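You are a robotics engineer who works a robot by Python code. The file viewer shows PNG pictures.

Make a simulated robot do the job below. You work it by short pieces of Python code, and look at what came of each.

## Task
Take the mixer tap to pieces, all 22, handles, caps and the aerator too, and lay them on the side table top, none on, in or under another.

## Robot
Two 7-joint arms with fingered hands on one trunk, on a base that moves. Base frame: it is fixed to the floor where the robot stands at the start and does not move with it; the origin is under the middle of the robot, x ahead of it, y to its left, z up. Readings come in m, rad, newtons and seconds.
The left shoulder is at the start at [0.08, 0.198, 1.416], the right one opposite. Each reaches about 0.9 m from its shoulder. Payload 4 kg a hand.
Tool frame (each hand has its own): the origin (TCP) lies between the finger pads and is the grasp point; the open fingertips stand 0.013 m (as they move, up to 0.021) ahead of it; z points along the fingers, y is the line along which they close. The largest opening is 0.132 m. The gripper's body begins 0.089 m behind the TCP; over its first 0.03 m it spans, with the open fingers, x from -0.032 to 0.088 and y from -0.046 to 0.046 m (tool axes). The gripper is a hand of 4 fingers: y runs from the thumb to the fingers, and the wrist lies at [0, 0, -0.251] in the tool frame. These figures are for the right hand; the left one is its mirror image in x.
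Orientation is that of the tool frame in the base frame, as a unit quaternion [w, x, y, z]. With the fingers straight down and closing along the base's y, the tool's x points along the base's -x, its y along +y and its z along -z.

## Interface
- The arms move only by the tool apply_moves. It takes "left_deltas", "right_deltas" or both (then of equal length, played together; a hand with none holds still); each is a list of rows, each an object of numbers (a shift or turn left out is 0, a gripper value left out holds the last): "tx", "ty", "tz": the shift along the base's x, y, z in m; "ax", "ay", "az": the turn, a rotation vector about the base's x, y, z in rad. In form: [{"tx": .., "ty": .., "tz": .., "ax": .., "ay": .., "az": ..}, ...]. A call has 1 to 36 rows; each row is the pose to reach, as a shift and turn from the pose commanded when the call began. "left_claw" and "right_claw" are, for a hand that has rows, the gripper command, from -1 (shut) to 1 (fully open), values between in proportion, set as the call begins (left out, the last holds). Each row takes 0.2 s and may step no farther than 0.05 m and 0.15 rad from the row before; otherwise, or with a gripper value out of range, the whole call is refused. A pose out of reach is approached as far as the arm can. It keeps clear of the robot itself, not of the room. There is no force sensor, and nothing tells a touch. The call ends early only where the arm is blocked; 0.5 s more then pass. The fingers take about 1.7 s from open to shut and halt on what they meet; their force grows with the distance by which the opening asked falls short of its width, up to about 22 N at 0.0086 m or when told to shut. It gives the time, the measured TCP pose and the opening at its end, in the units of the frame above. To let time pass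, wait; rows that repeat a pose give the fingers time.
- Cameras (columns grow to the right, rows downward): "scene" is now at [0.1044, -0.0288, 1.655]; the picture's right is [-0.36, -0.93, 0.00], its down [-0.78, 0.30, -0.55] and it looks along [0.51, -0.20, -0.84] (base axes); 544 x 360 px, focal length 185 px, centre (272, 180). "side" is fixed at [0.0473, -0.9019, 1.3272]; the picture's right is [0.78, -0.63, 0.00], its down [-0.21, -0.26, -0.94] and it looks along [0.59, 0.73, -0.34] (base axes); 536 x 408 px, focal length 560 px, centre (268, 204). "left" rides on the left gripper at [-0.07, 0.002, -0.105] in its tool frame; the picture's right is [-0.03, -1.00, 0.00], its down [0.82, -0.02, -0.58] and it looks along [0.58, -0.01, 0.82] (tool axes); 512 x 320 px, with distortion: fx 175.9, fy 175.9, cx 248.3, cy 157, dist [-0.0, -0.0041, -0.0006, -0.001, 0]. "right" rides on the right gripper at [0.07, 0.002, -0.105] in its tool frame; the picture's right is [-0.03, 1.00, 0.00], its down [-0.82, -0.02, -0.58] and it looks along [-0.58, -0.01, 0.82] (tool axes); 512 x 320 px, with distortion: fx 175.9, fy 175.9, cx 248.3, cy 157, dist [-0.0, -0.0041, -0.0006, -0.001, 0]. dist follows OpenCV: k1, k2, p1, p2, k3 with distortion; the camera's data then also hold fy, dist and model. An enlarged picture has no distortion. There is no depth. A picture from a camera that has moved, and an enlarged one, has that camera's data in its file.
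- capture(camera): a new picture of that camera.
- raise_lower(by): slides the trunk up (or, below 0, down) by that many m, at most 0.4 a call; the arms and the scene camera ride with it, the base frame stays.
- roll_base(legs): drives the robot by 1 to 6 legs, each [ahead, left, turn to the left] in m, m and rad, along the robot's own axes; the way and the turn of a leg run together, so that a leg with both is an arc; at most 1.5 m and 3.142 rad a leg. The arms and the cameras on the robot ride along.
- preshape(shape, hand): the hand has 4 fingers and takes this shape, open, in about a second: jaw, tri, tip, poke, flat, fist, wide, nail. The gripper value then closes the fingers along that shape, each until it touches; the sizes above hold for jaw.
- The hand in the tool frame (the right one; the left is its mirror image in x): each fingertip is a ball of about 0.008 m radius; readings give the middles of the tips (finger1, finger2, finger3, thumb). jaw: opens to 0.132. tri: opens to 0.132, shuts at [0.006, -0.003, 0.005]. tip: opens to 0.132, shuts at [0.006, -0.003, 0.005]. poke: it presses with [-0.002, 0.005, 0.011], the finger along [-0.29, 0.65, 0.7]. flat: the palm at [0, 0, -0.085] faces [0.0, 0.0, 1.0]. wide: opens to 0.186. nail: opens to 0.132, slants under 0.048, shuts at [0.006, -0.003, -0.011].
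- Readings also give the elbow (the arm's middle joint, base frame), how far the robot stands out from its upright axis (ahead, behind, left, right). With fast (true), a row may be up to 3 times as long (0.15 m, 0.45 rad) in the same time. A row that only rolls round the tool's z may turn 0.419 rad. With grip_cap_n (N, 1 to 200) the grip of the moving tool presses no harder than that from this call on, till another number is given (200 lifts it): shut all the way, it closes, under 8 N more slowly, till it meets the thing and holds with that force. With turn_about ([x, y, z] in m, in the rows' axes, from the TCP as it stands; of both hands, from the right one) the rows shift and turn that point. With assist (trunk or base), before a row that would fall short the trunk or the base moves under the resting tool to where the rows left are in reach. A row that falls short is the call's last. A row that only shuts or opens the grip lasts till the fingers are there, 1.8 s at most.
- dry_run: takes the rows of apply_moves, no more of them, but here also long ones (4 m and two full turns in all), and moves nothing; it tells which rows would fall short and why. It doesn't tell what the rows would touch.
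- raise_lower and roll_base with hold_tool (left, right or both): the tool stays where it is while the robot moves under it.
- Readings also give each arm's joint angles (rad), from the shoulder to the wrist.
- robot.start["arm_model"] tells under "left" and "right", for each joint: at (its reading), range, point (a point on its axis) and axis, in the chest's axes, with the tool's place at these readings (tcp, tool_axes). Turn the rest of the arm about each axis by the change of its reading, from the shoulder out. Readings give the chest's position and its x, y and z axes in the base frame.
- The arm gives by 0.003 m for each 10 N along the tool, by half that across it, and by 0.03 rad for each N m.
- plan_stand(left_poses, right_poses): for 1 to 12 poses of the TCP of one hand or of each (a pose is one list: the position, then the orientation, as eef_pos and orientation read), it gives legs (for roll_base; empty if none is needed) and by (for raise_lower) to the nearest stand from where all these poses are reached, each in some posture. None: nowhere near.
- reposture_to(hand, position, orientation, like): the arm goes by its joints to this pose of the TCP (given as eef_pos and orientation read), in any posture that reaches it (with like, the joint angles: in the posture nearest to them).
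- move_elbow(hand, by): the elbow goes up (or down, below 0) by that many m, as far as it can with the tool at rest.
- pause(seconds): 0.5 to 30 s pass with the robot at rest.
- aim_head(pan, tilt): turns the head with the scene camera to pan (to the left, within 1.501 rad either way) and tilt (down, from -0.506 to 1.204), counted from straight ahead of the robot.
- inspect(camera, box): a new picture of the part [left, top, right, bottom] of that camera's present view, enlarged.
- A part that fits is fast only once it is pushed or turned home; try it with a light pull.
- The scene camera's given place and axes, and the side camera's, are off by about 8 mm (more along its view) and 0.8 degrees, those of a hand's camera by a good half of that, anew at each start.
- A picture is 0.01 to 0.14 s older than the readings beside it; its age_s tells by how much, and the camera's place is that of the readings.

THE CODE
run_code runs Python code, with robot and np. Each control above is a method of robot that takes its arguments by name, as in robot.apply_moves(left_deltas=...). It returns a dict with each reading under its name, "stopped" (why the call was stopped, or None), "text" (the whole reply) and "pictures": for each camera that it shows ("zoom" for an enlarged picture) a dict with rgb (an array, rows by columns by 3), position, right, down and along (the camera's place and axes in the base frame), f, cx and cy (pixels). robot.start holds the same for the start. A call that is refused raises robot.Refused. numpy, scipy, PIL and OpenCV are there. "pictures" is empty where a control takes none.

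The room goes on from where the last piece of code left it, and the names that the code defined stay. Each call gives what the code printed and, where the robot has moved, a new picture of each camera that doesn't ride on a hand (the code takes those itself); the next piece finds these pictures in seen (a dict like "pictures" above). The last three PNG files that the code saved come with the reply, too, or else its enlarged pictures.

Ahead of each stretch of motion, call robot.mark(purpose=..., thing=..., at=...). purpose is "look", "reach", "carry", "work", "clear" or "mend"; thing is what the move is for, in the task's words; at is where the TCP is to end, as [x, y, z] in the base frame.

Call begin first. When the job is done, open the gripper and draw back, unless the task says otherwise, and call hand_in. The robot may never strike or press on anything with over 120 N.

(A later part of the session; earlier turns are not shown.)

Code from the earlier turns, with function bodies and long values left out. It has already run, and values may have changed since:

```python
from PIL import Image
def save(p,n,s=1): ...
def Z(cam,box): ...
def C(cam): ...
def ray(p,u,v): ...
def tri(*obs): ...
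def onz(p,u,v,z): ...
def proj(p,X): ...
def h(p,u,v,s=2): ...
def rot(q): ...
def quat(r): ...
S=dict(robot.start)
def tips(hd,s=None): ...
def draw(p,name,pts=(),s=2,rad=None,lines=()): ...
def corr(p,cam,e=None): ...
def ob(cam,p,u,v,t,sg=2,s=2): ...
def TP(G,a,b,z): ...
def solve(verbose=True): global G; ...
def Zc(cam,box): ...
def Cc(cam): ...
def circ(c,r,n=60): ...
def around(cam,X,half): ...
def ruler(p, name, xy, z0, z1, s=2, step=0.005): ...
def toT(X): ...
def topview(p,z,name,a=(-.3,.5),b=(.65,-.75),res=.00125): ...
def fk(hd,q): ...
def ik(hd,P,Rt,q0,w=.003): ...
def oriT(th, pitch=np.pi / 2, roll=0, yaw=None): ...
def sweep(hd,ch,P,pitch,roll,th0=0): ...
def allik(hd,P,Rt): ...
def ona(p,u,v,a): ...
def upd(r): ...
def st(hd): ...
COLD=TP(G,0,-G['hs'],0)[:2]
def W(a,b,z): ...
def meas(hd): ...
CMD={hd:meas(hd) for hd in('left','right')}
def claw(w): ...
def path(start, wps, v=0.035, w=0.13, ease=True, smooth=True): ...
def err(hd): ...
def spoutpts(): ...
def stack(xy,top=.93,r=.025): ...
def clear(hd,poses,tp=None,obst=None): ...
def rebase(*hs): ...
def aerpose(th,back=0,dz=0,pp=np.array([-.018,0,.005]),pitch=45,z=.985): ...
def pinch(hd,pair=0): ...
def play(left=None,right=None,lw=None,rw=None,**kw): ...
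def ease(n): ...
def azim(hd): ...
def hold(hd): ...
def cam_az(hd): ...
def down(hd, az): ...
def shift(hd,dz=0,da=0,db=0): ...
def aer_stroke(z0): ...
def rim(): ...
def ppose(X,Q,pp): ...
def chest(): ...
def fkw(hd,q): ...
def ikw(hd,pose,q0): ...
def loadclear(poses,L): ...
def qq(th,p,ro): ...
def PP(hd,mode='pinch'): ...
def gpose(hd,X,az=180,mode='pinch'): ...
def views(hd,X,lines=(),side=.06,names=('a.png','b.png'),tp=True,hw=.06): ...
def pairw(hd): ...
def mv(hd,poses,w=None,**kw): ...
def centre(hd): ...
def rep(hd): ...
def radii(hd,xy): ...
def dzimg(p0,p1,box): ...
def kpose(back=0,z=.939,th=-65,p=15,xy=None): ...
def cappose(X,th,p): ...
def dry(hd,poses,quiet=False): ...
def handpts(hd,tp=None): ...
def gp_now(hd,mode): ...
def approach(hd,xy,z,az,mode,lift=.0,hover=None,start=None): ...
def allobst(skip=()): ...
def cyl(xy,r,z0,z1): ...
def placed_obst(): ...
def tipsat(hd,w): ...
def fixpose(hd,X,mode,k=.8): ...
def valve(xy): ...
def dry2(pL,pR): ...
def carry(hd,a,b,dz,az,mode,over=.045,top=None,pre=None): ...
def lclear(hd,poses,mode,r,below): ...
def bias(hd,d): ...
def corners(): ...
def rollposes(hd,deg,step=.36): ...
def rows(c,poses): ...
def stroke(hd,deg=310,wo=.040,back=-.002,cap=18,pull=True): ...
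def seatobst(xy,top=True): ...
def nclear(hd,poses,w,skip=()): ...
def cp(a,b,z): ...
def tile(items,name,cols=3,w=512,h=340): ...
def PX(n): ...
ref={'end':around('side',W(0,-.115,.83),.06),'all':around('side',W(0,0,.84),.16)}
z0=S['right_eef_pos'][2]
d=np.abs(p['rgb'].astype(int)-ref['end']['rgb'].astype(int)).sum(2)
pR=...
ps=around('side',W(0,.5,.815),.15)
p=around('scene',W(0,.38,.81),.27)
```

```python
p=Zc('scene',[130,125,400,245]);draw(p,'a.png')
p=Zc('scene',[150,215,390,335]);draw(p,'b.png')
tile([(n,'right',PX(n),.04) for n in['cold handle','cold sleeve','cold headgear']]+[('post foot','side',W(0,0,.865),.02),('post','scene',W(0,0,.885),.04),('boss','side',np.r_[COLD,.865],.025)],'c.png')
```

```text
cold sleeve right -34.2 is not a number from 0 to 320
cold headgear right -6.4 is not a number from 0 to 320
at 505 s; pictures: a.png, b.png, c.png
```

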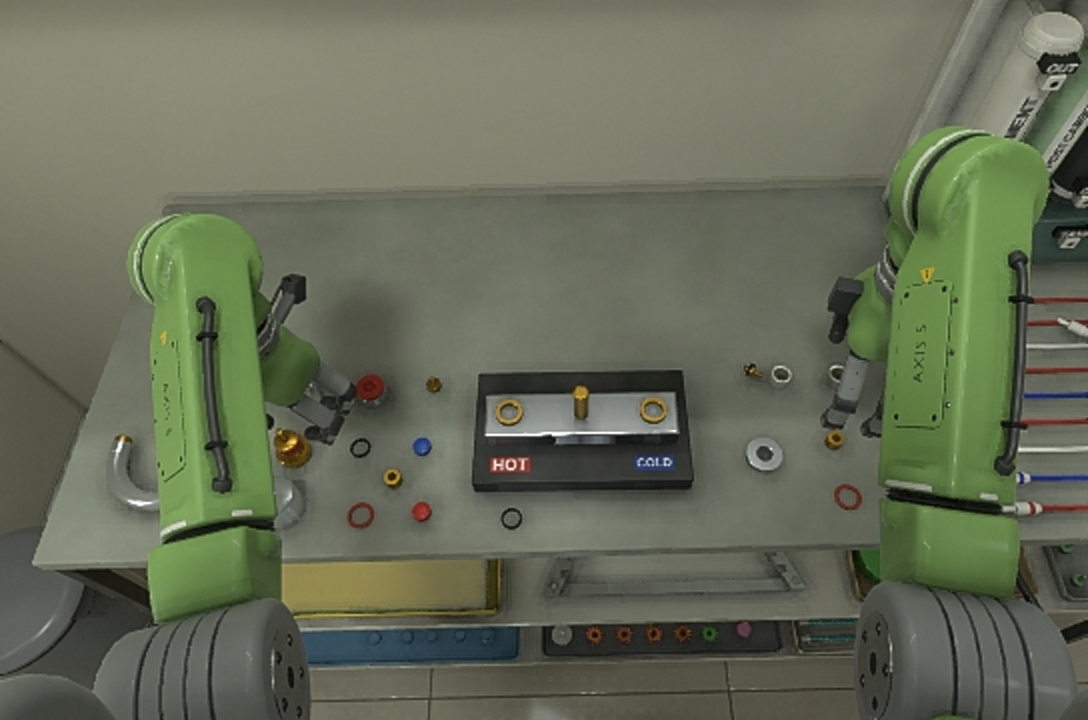

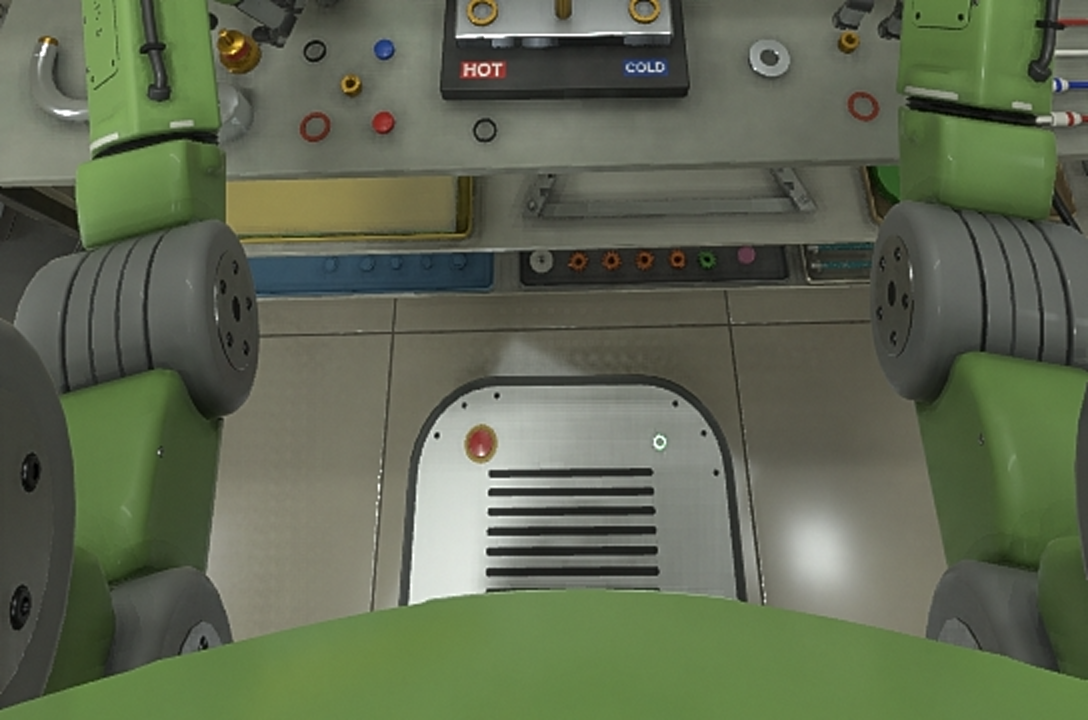

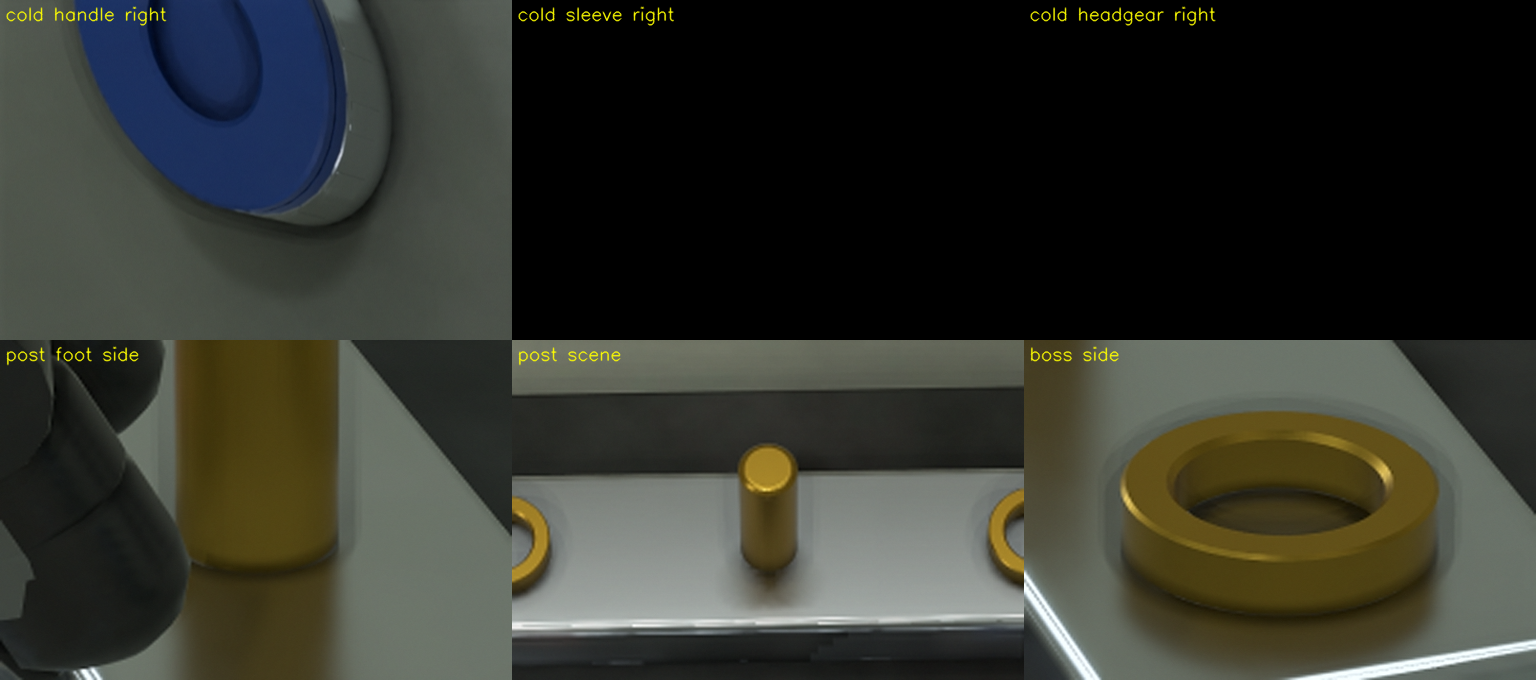

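```python
pR=approach('right',W(.001,0,0)[:2],.893,225,'pinch',hover=.94)
print(len(pR),clear('right',pR,tipsat('right',.034),allobst()))
if dry2(hold('left'),pR):
    robot.mark(purpose='reach',thing='spout post',at=[float(x) for x in pR[-1][0]])
    mv('right',pR,.034);rep('right')
    ref['post']=around('side',W(0,0,.90),.03)
    views('right',W(0,0,.895),[],side=.045,hw=.05,tp=False)
```

```text
13 [180 144 111  83  68  41  16  18  20  14   8   8   8]
ok gap 0.288
right pinch [ 0.     -0.0005  0.8928] centre [0.013  0.0119 0.893 ] pairs [0.034  0.0337] err [-0.7 -0.7 -0.2] t 507.8
at 508 s; pictures: scene, side, a.png, b.png
```

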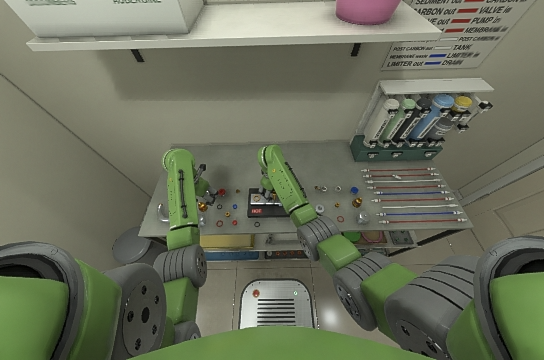

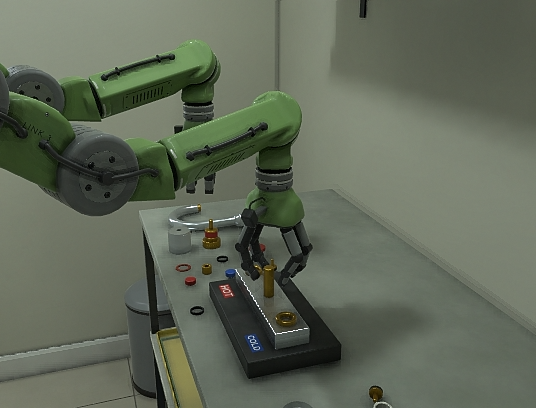

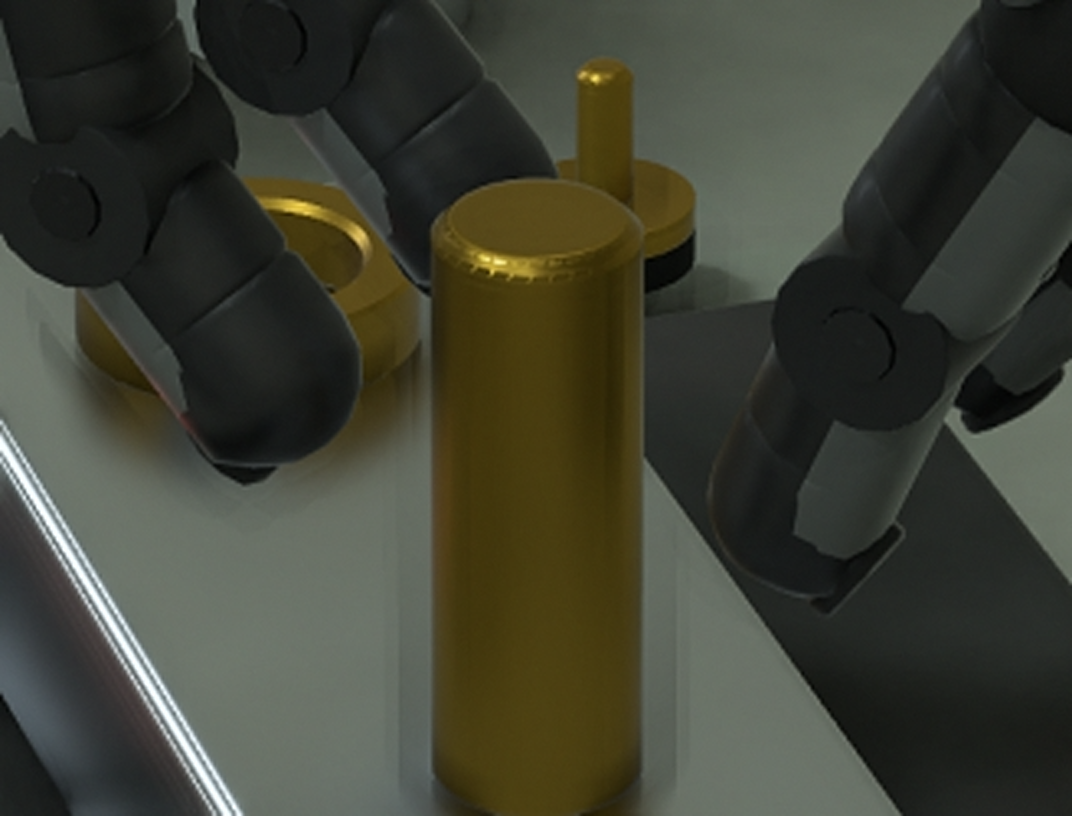

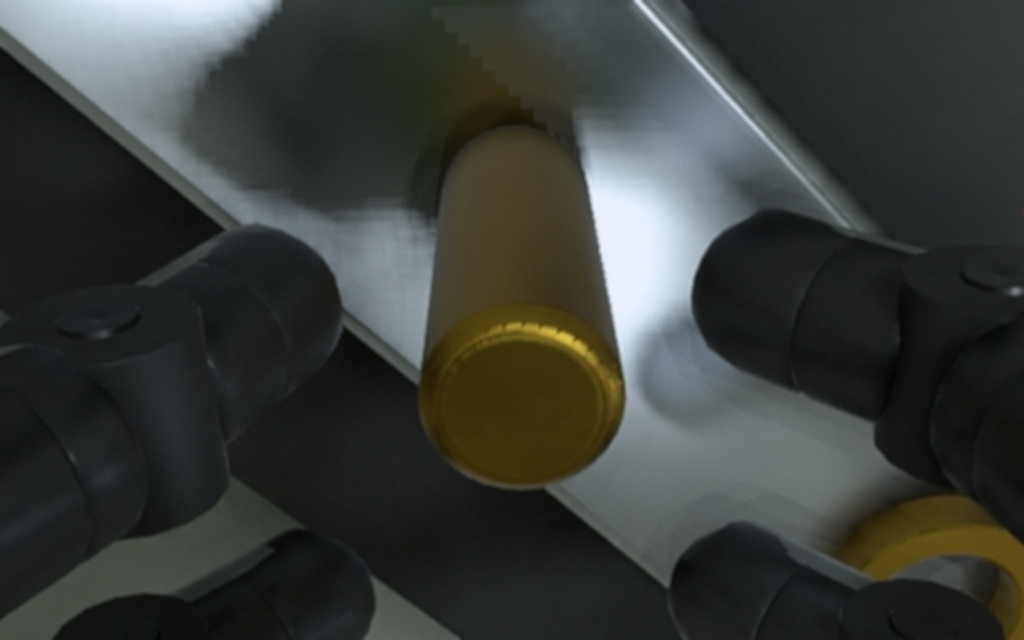

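```python
mv('right',hold('right')*6,0,grip_cap_n=14);rep('right')
X=W(.001,0,.893)
pR=[gpose('right',X,a,'pinch') for a in 225+np.cumsum([3,6,7.5,7.5,7.5,7.5,7.5,7.5,7.5,7.5,6,3])]
pR+=[gpose('right',X+[0,0,z],303,'pinch') for z in(.002,.004,.004)]
if dry('right',pR):
    robot.mark(purpose='work',thing='spout post (gentle turn and pull)',at=[float(x) for x in pR[-1][0]])
    mv('right',pR);rep('right');print(err('right'))
p=around('side',W(0,0,.90),.03)
Image.fromarray(np.hstack([ref['post']['rgb'],p['rgb']])).save('a.png')
p=around('right',W(0,0,.895),.05);draw(p,'b.png')
```

```text
right pinch [-0.0001 -0.0004  0.8926] centre [0.0124 0.0125 0.8928] pairs [ 0.014  -0.0052] err [-0.7 -1.1 -0.2] t 510.1
right every row is in reach
right pinch [ 0.0041 -0.0084  0.8929] centre [-0.0071  0.0069  0.8929] pairs [ 0.004  -0.0052] err [ 1.6 -7.4 -4.4] t 513.6
('err mm', array([ 1.5573, -7.3758, -4.4   ]), 'rad', array([-0.0031,  0.0025, -0.0023]))
at 514 s; pictures: scene, side, a.png, b.png
```

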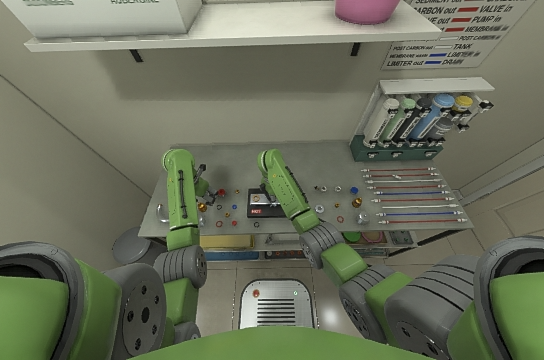

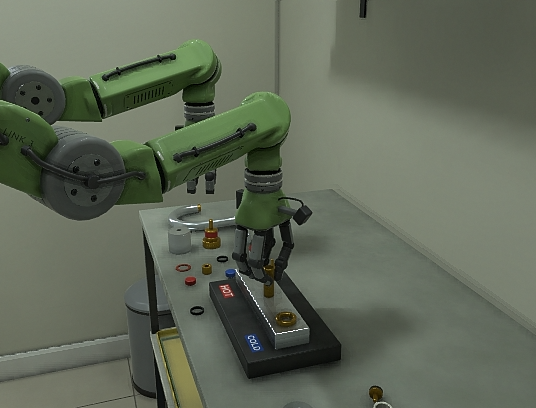

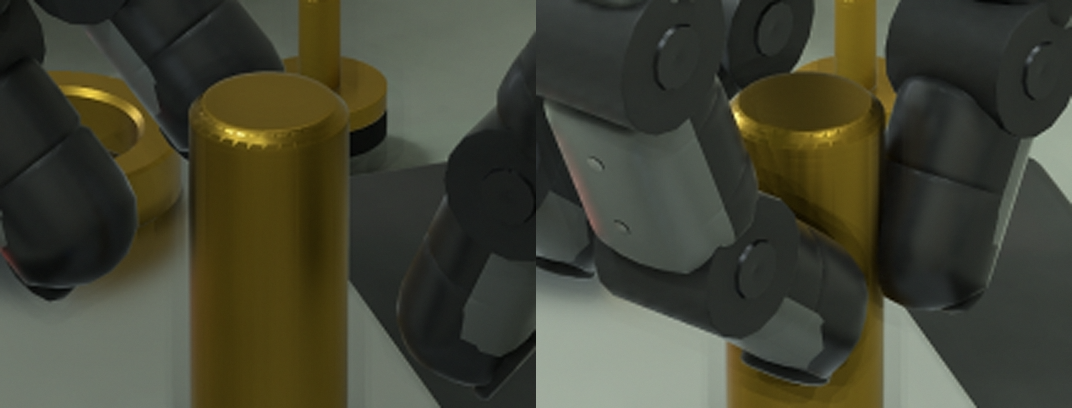

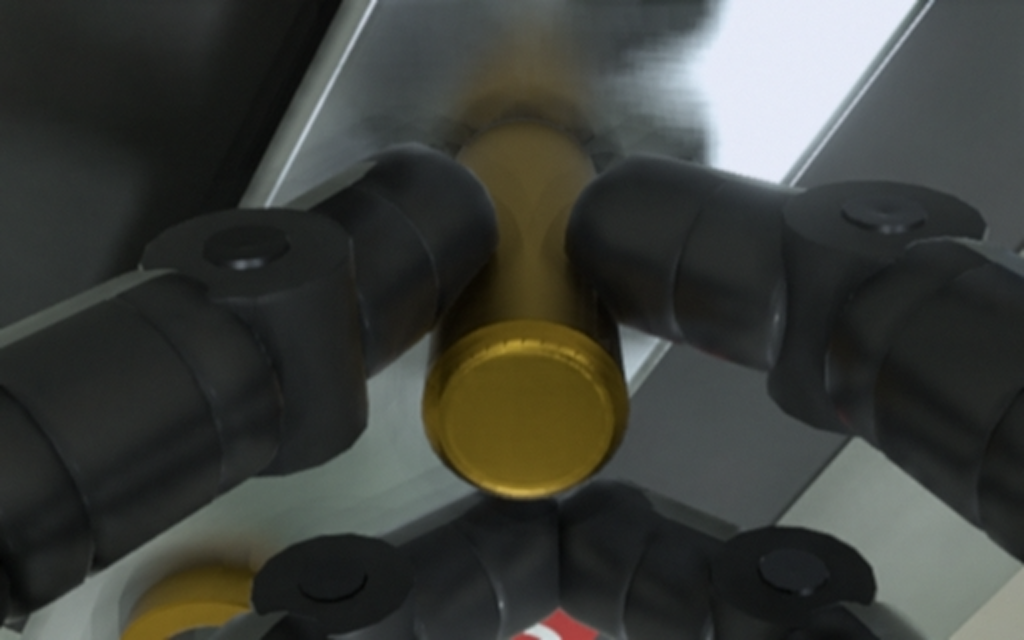

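```python
robot.mark(purpose='clear',thing='spout post',at=[float(x) for x in W(-.14,-.27,1.07)])
mv('right',[shift('right',-.002)]*3,.06)
pR=path(CMD['right'],[shift('right',.05),gpose('right',W(-.04,-.09,.99),295,'jaw'),gpose('right',W(-.14,-.27,1.07),275,'jaw')],v=.036)
pL=path(CMD['left'],[gpose('left',W(-.08,.29,1.02),345,'jaw'),gpose('left',W(-.14,.28,1.07),345,'jaw')],v=.02)
print(clear('right',pR,tipsat('right',.06),allobst()))
if dry2(pL,pR): play(left=pL,right=pR,lw=.09)
st('left');st('right')
p=Zc('scene',[130,125,400,245]);draw(p,'a.png')
p=Cc('right');draw(p,'b.png')
p=Cc('left');draw(p,'c.png')
```

```text
[ 21  42  50  59  80 111 141 163 189 217 237 237]
left hand would fall short: row 7, 8, 9, 10, 11, 12 (row 7: the arm would meet the robot's body; short by 0.01 m and 0.0 rad; no clear posture reaches the last pose from here; it does with the base -0.071 m ahead and 0.071 to the left; it does with the tool turned by [0.209, -0.157, 0.0] rad about the base axes; with assist the robot looks for a place from which the rows are in reach)
right hand would fall short: row 11, 12 (row 11: the arm would meet the robot's body; short by 0.029 m and 0.052 gap 0.282
left T [-0.0483  0.2966  0.9539] w 0.0359 q [ 0.24 -0.39  1.31  0.88  0.8  -2.25  1.87] t 514.7
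right T [-0.009   0.0153  0.9009] w 0.0399 q [-0.46  0.16  0.6   0.97  2.4   2.15 -0.86] t 514.7
at 515 s; pictures: scene, side, a.png, b.png, c.png
```

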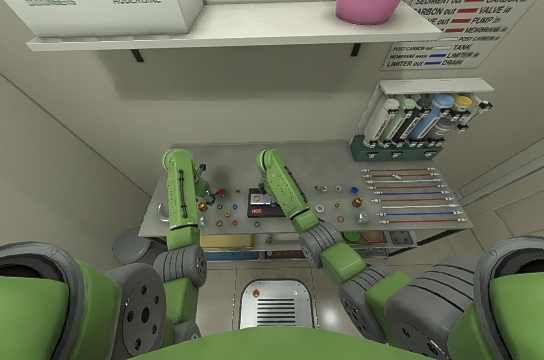

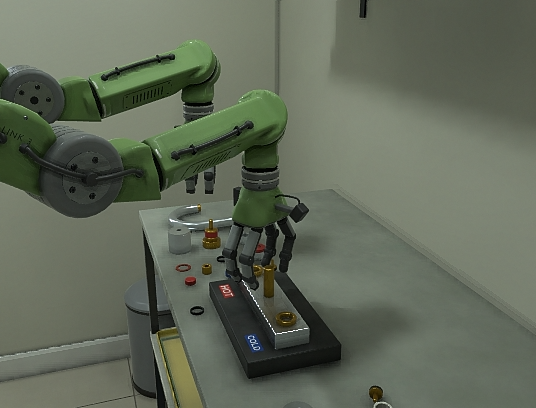

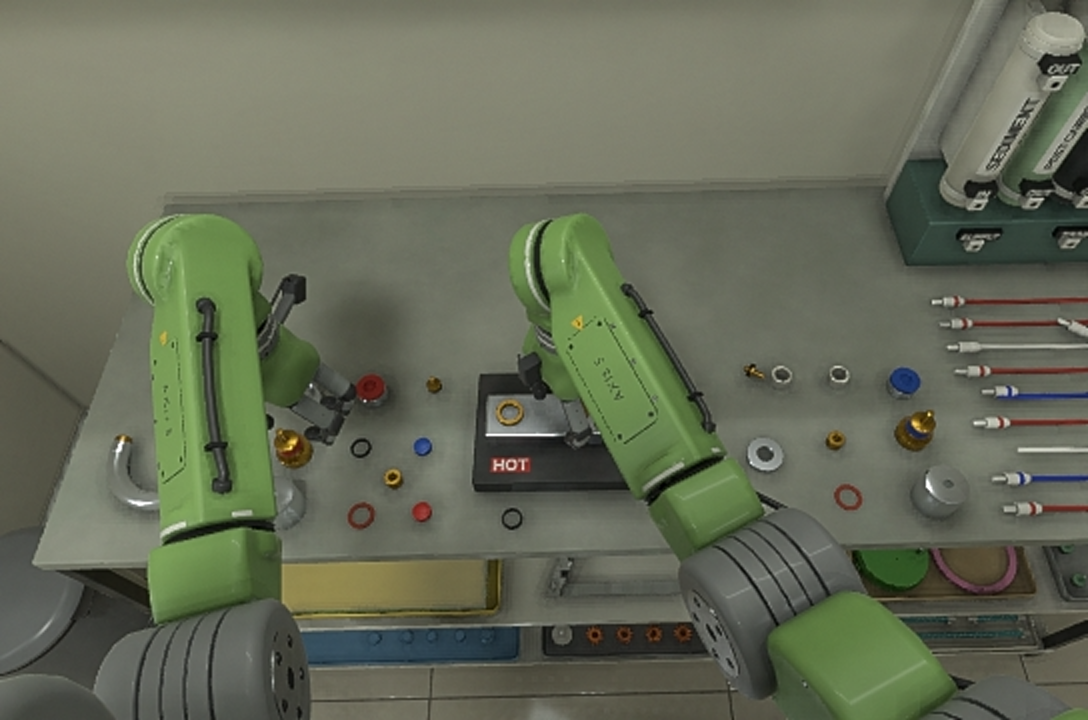

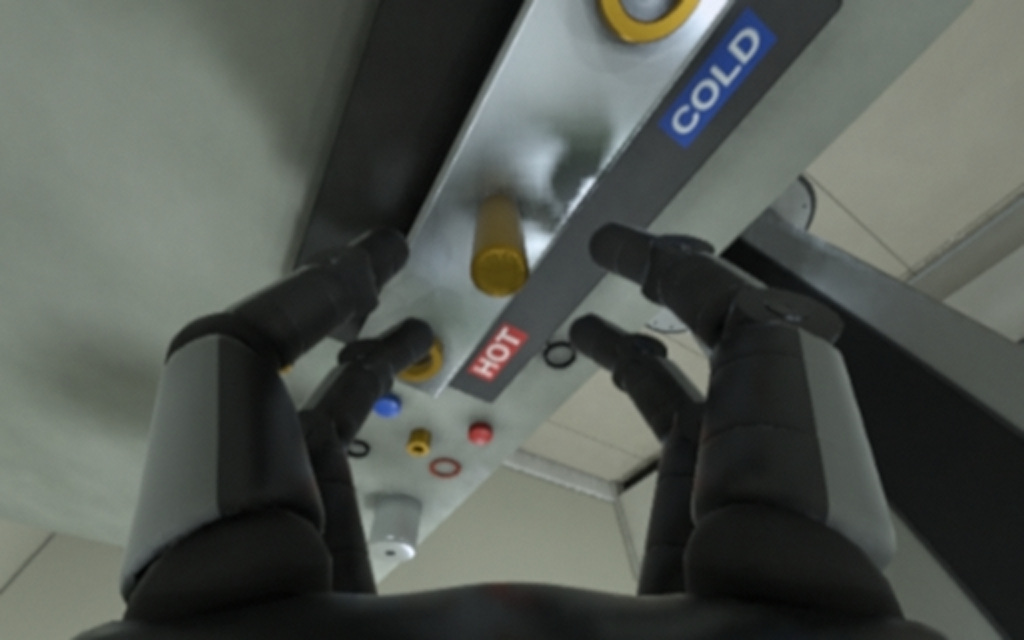

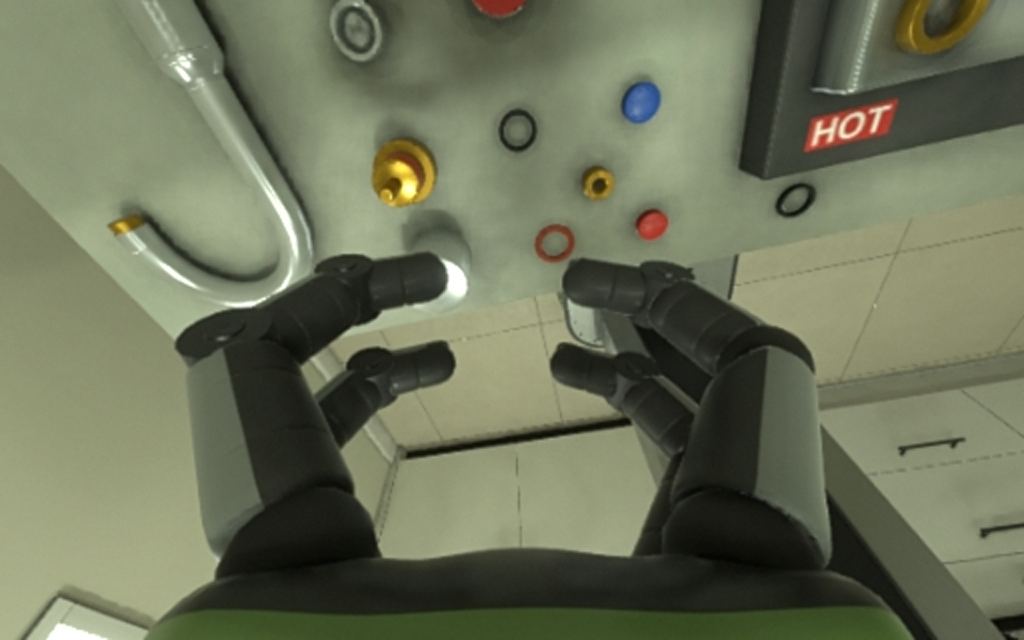

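```python
ok=False
for a,z in[(-.03,1.06),(0,1.06),(0,1.03)]:
    pR=path(CMD['right'],[shift('right',.05),gpose('right',W(a*.3,-.08,.99),295,'jaw'),gpose('right',W(a,-.22,z),280,'jaw')],v=.036)
    pL=path(CMD['left'],[gpose('left',W(a,.21,z),345,'jaw')],v=.016)
    if dry2(pL,pR): ok=True;break
if ok:
    robot.mark(purpose='clear',thing='both hands',at=[float(x) for x in pR[-1][0]])
    play(left=pL,right=pR,lw=.09)
st('left');st('right')
p=Zc('scene',[130,140,400,245]);draw(p,'a.png')
p=Cc('right');draw(p,'b.png')
p=Cc('left');draw(p,'c.png')
```

```text
ok gap 0.269
left T [-0.031   0.2076  1.0646] w 0.089 q [ 0.03 -0.36  1.58  0.8   1.13 -2.68  2.41] t 518.0
right T [-0.0305 -0.2222  1.0666] w 0.0609 q [ 0.06 -0.34  1.55  0.81  1.99  2.71 -1.39] t 518.0
at 518 s; pictures: scene, side, a.png, b.png, c.png
```

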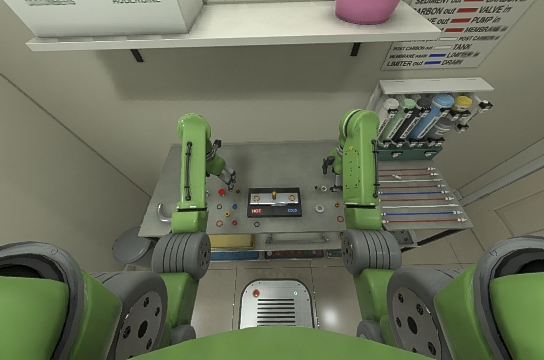

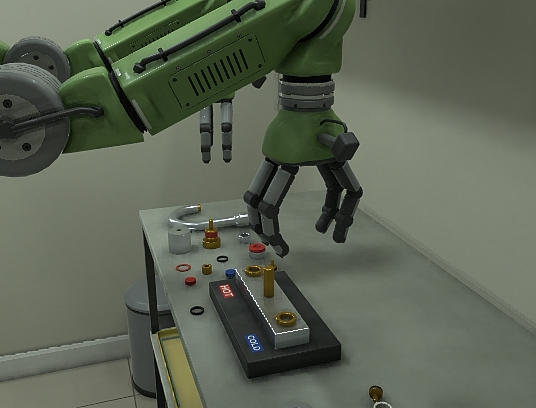

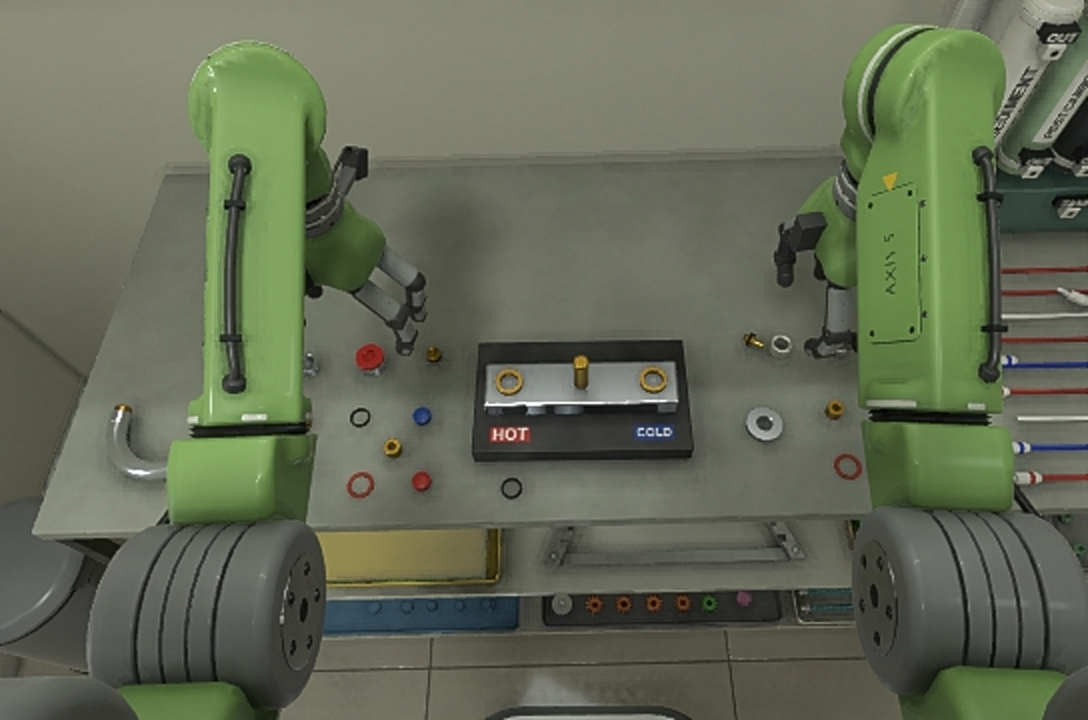

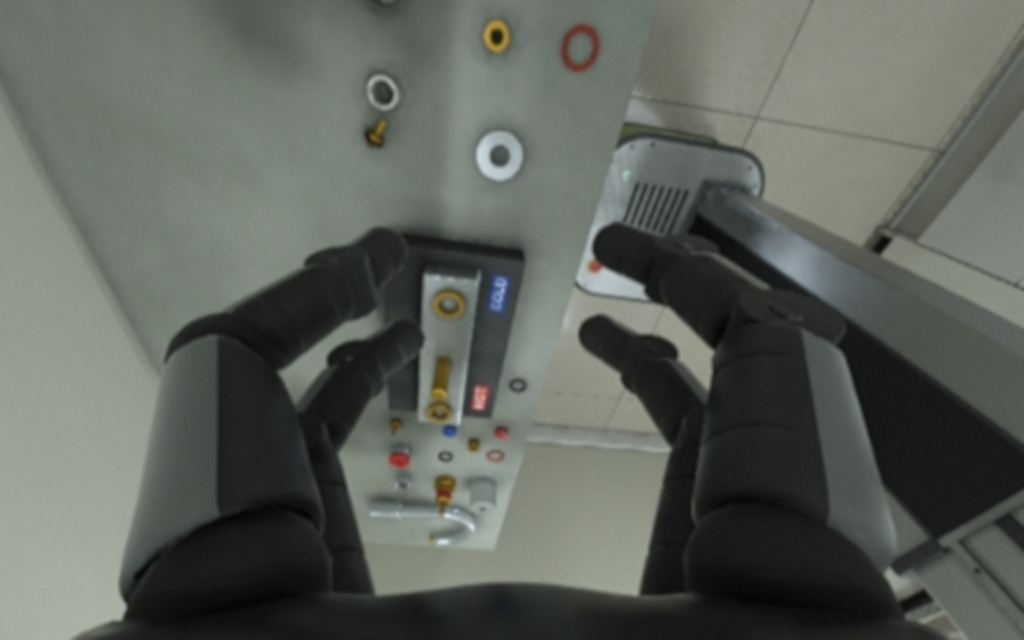

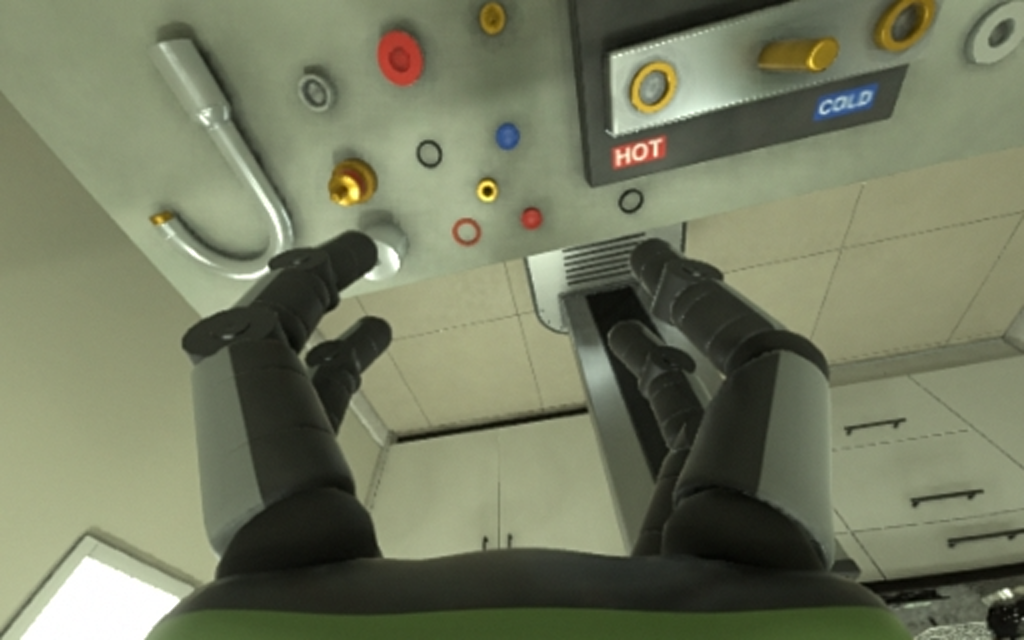

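```python
tile([('aerator','side',PX('aerator'),.022),('aerator','left',PX('aerator'),.03),('socket mouth','left',W(.125,.45,.817),.05),('hot cap','side',PX('hot cap'),.022),('cold cap','left',PX('cold cap'),.03),('ring2','side',PX('ring2'),.022),('hot sleeve','side',PX('hot sleeve'),.05),('hot headgear','side',PX('hot headgear'),.055),('cold jumper','right',W(.076,-.235,.81),.04)],'a.png')
p=around('right',W(0,.45,.81),.22);draw(p,'b.png')
```

```text
at 518 s; pictures: a.png, b.png
```

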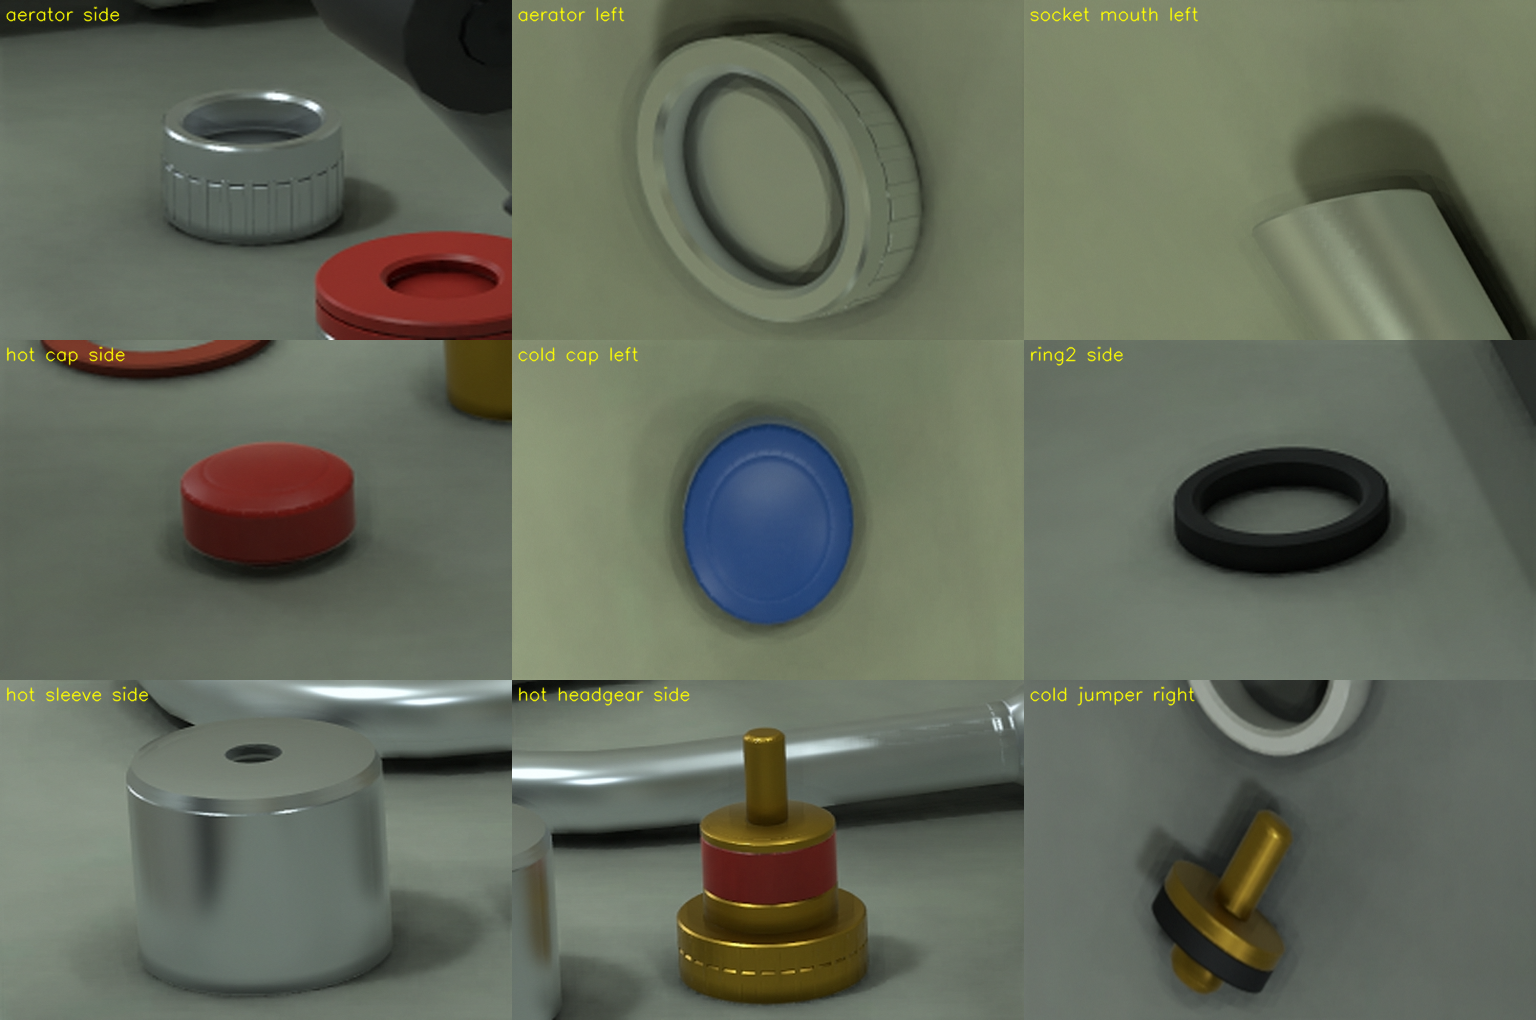

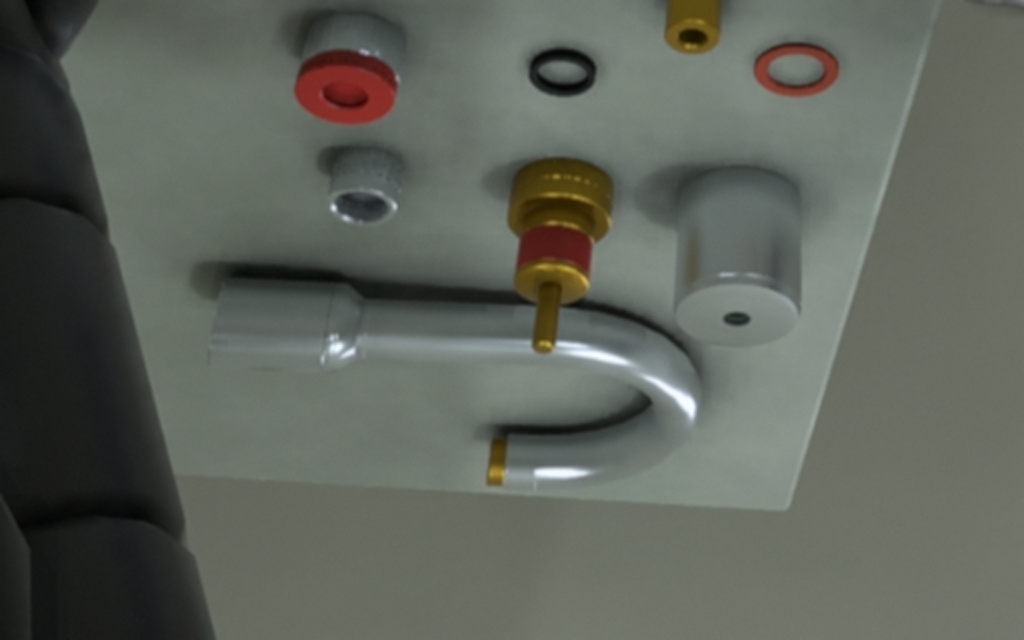

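Request:
hand_in()

```text
Handed in.
```

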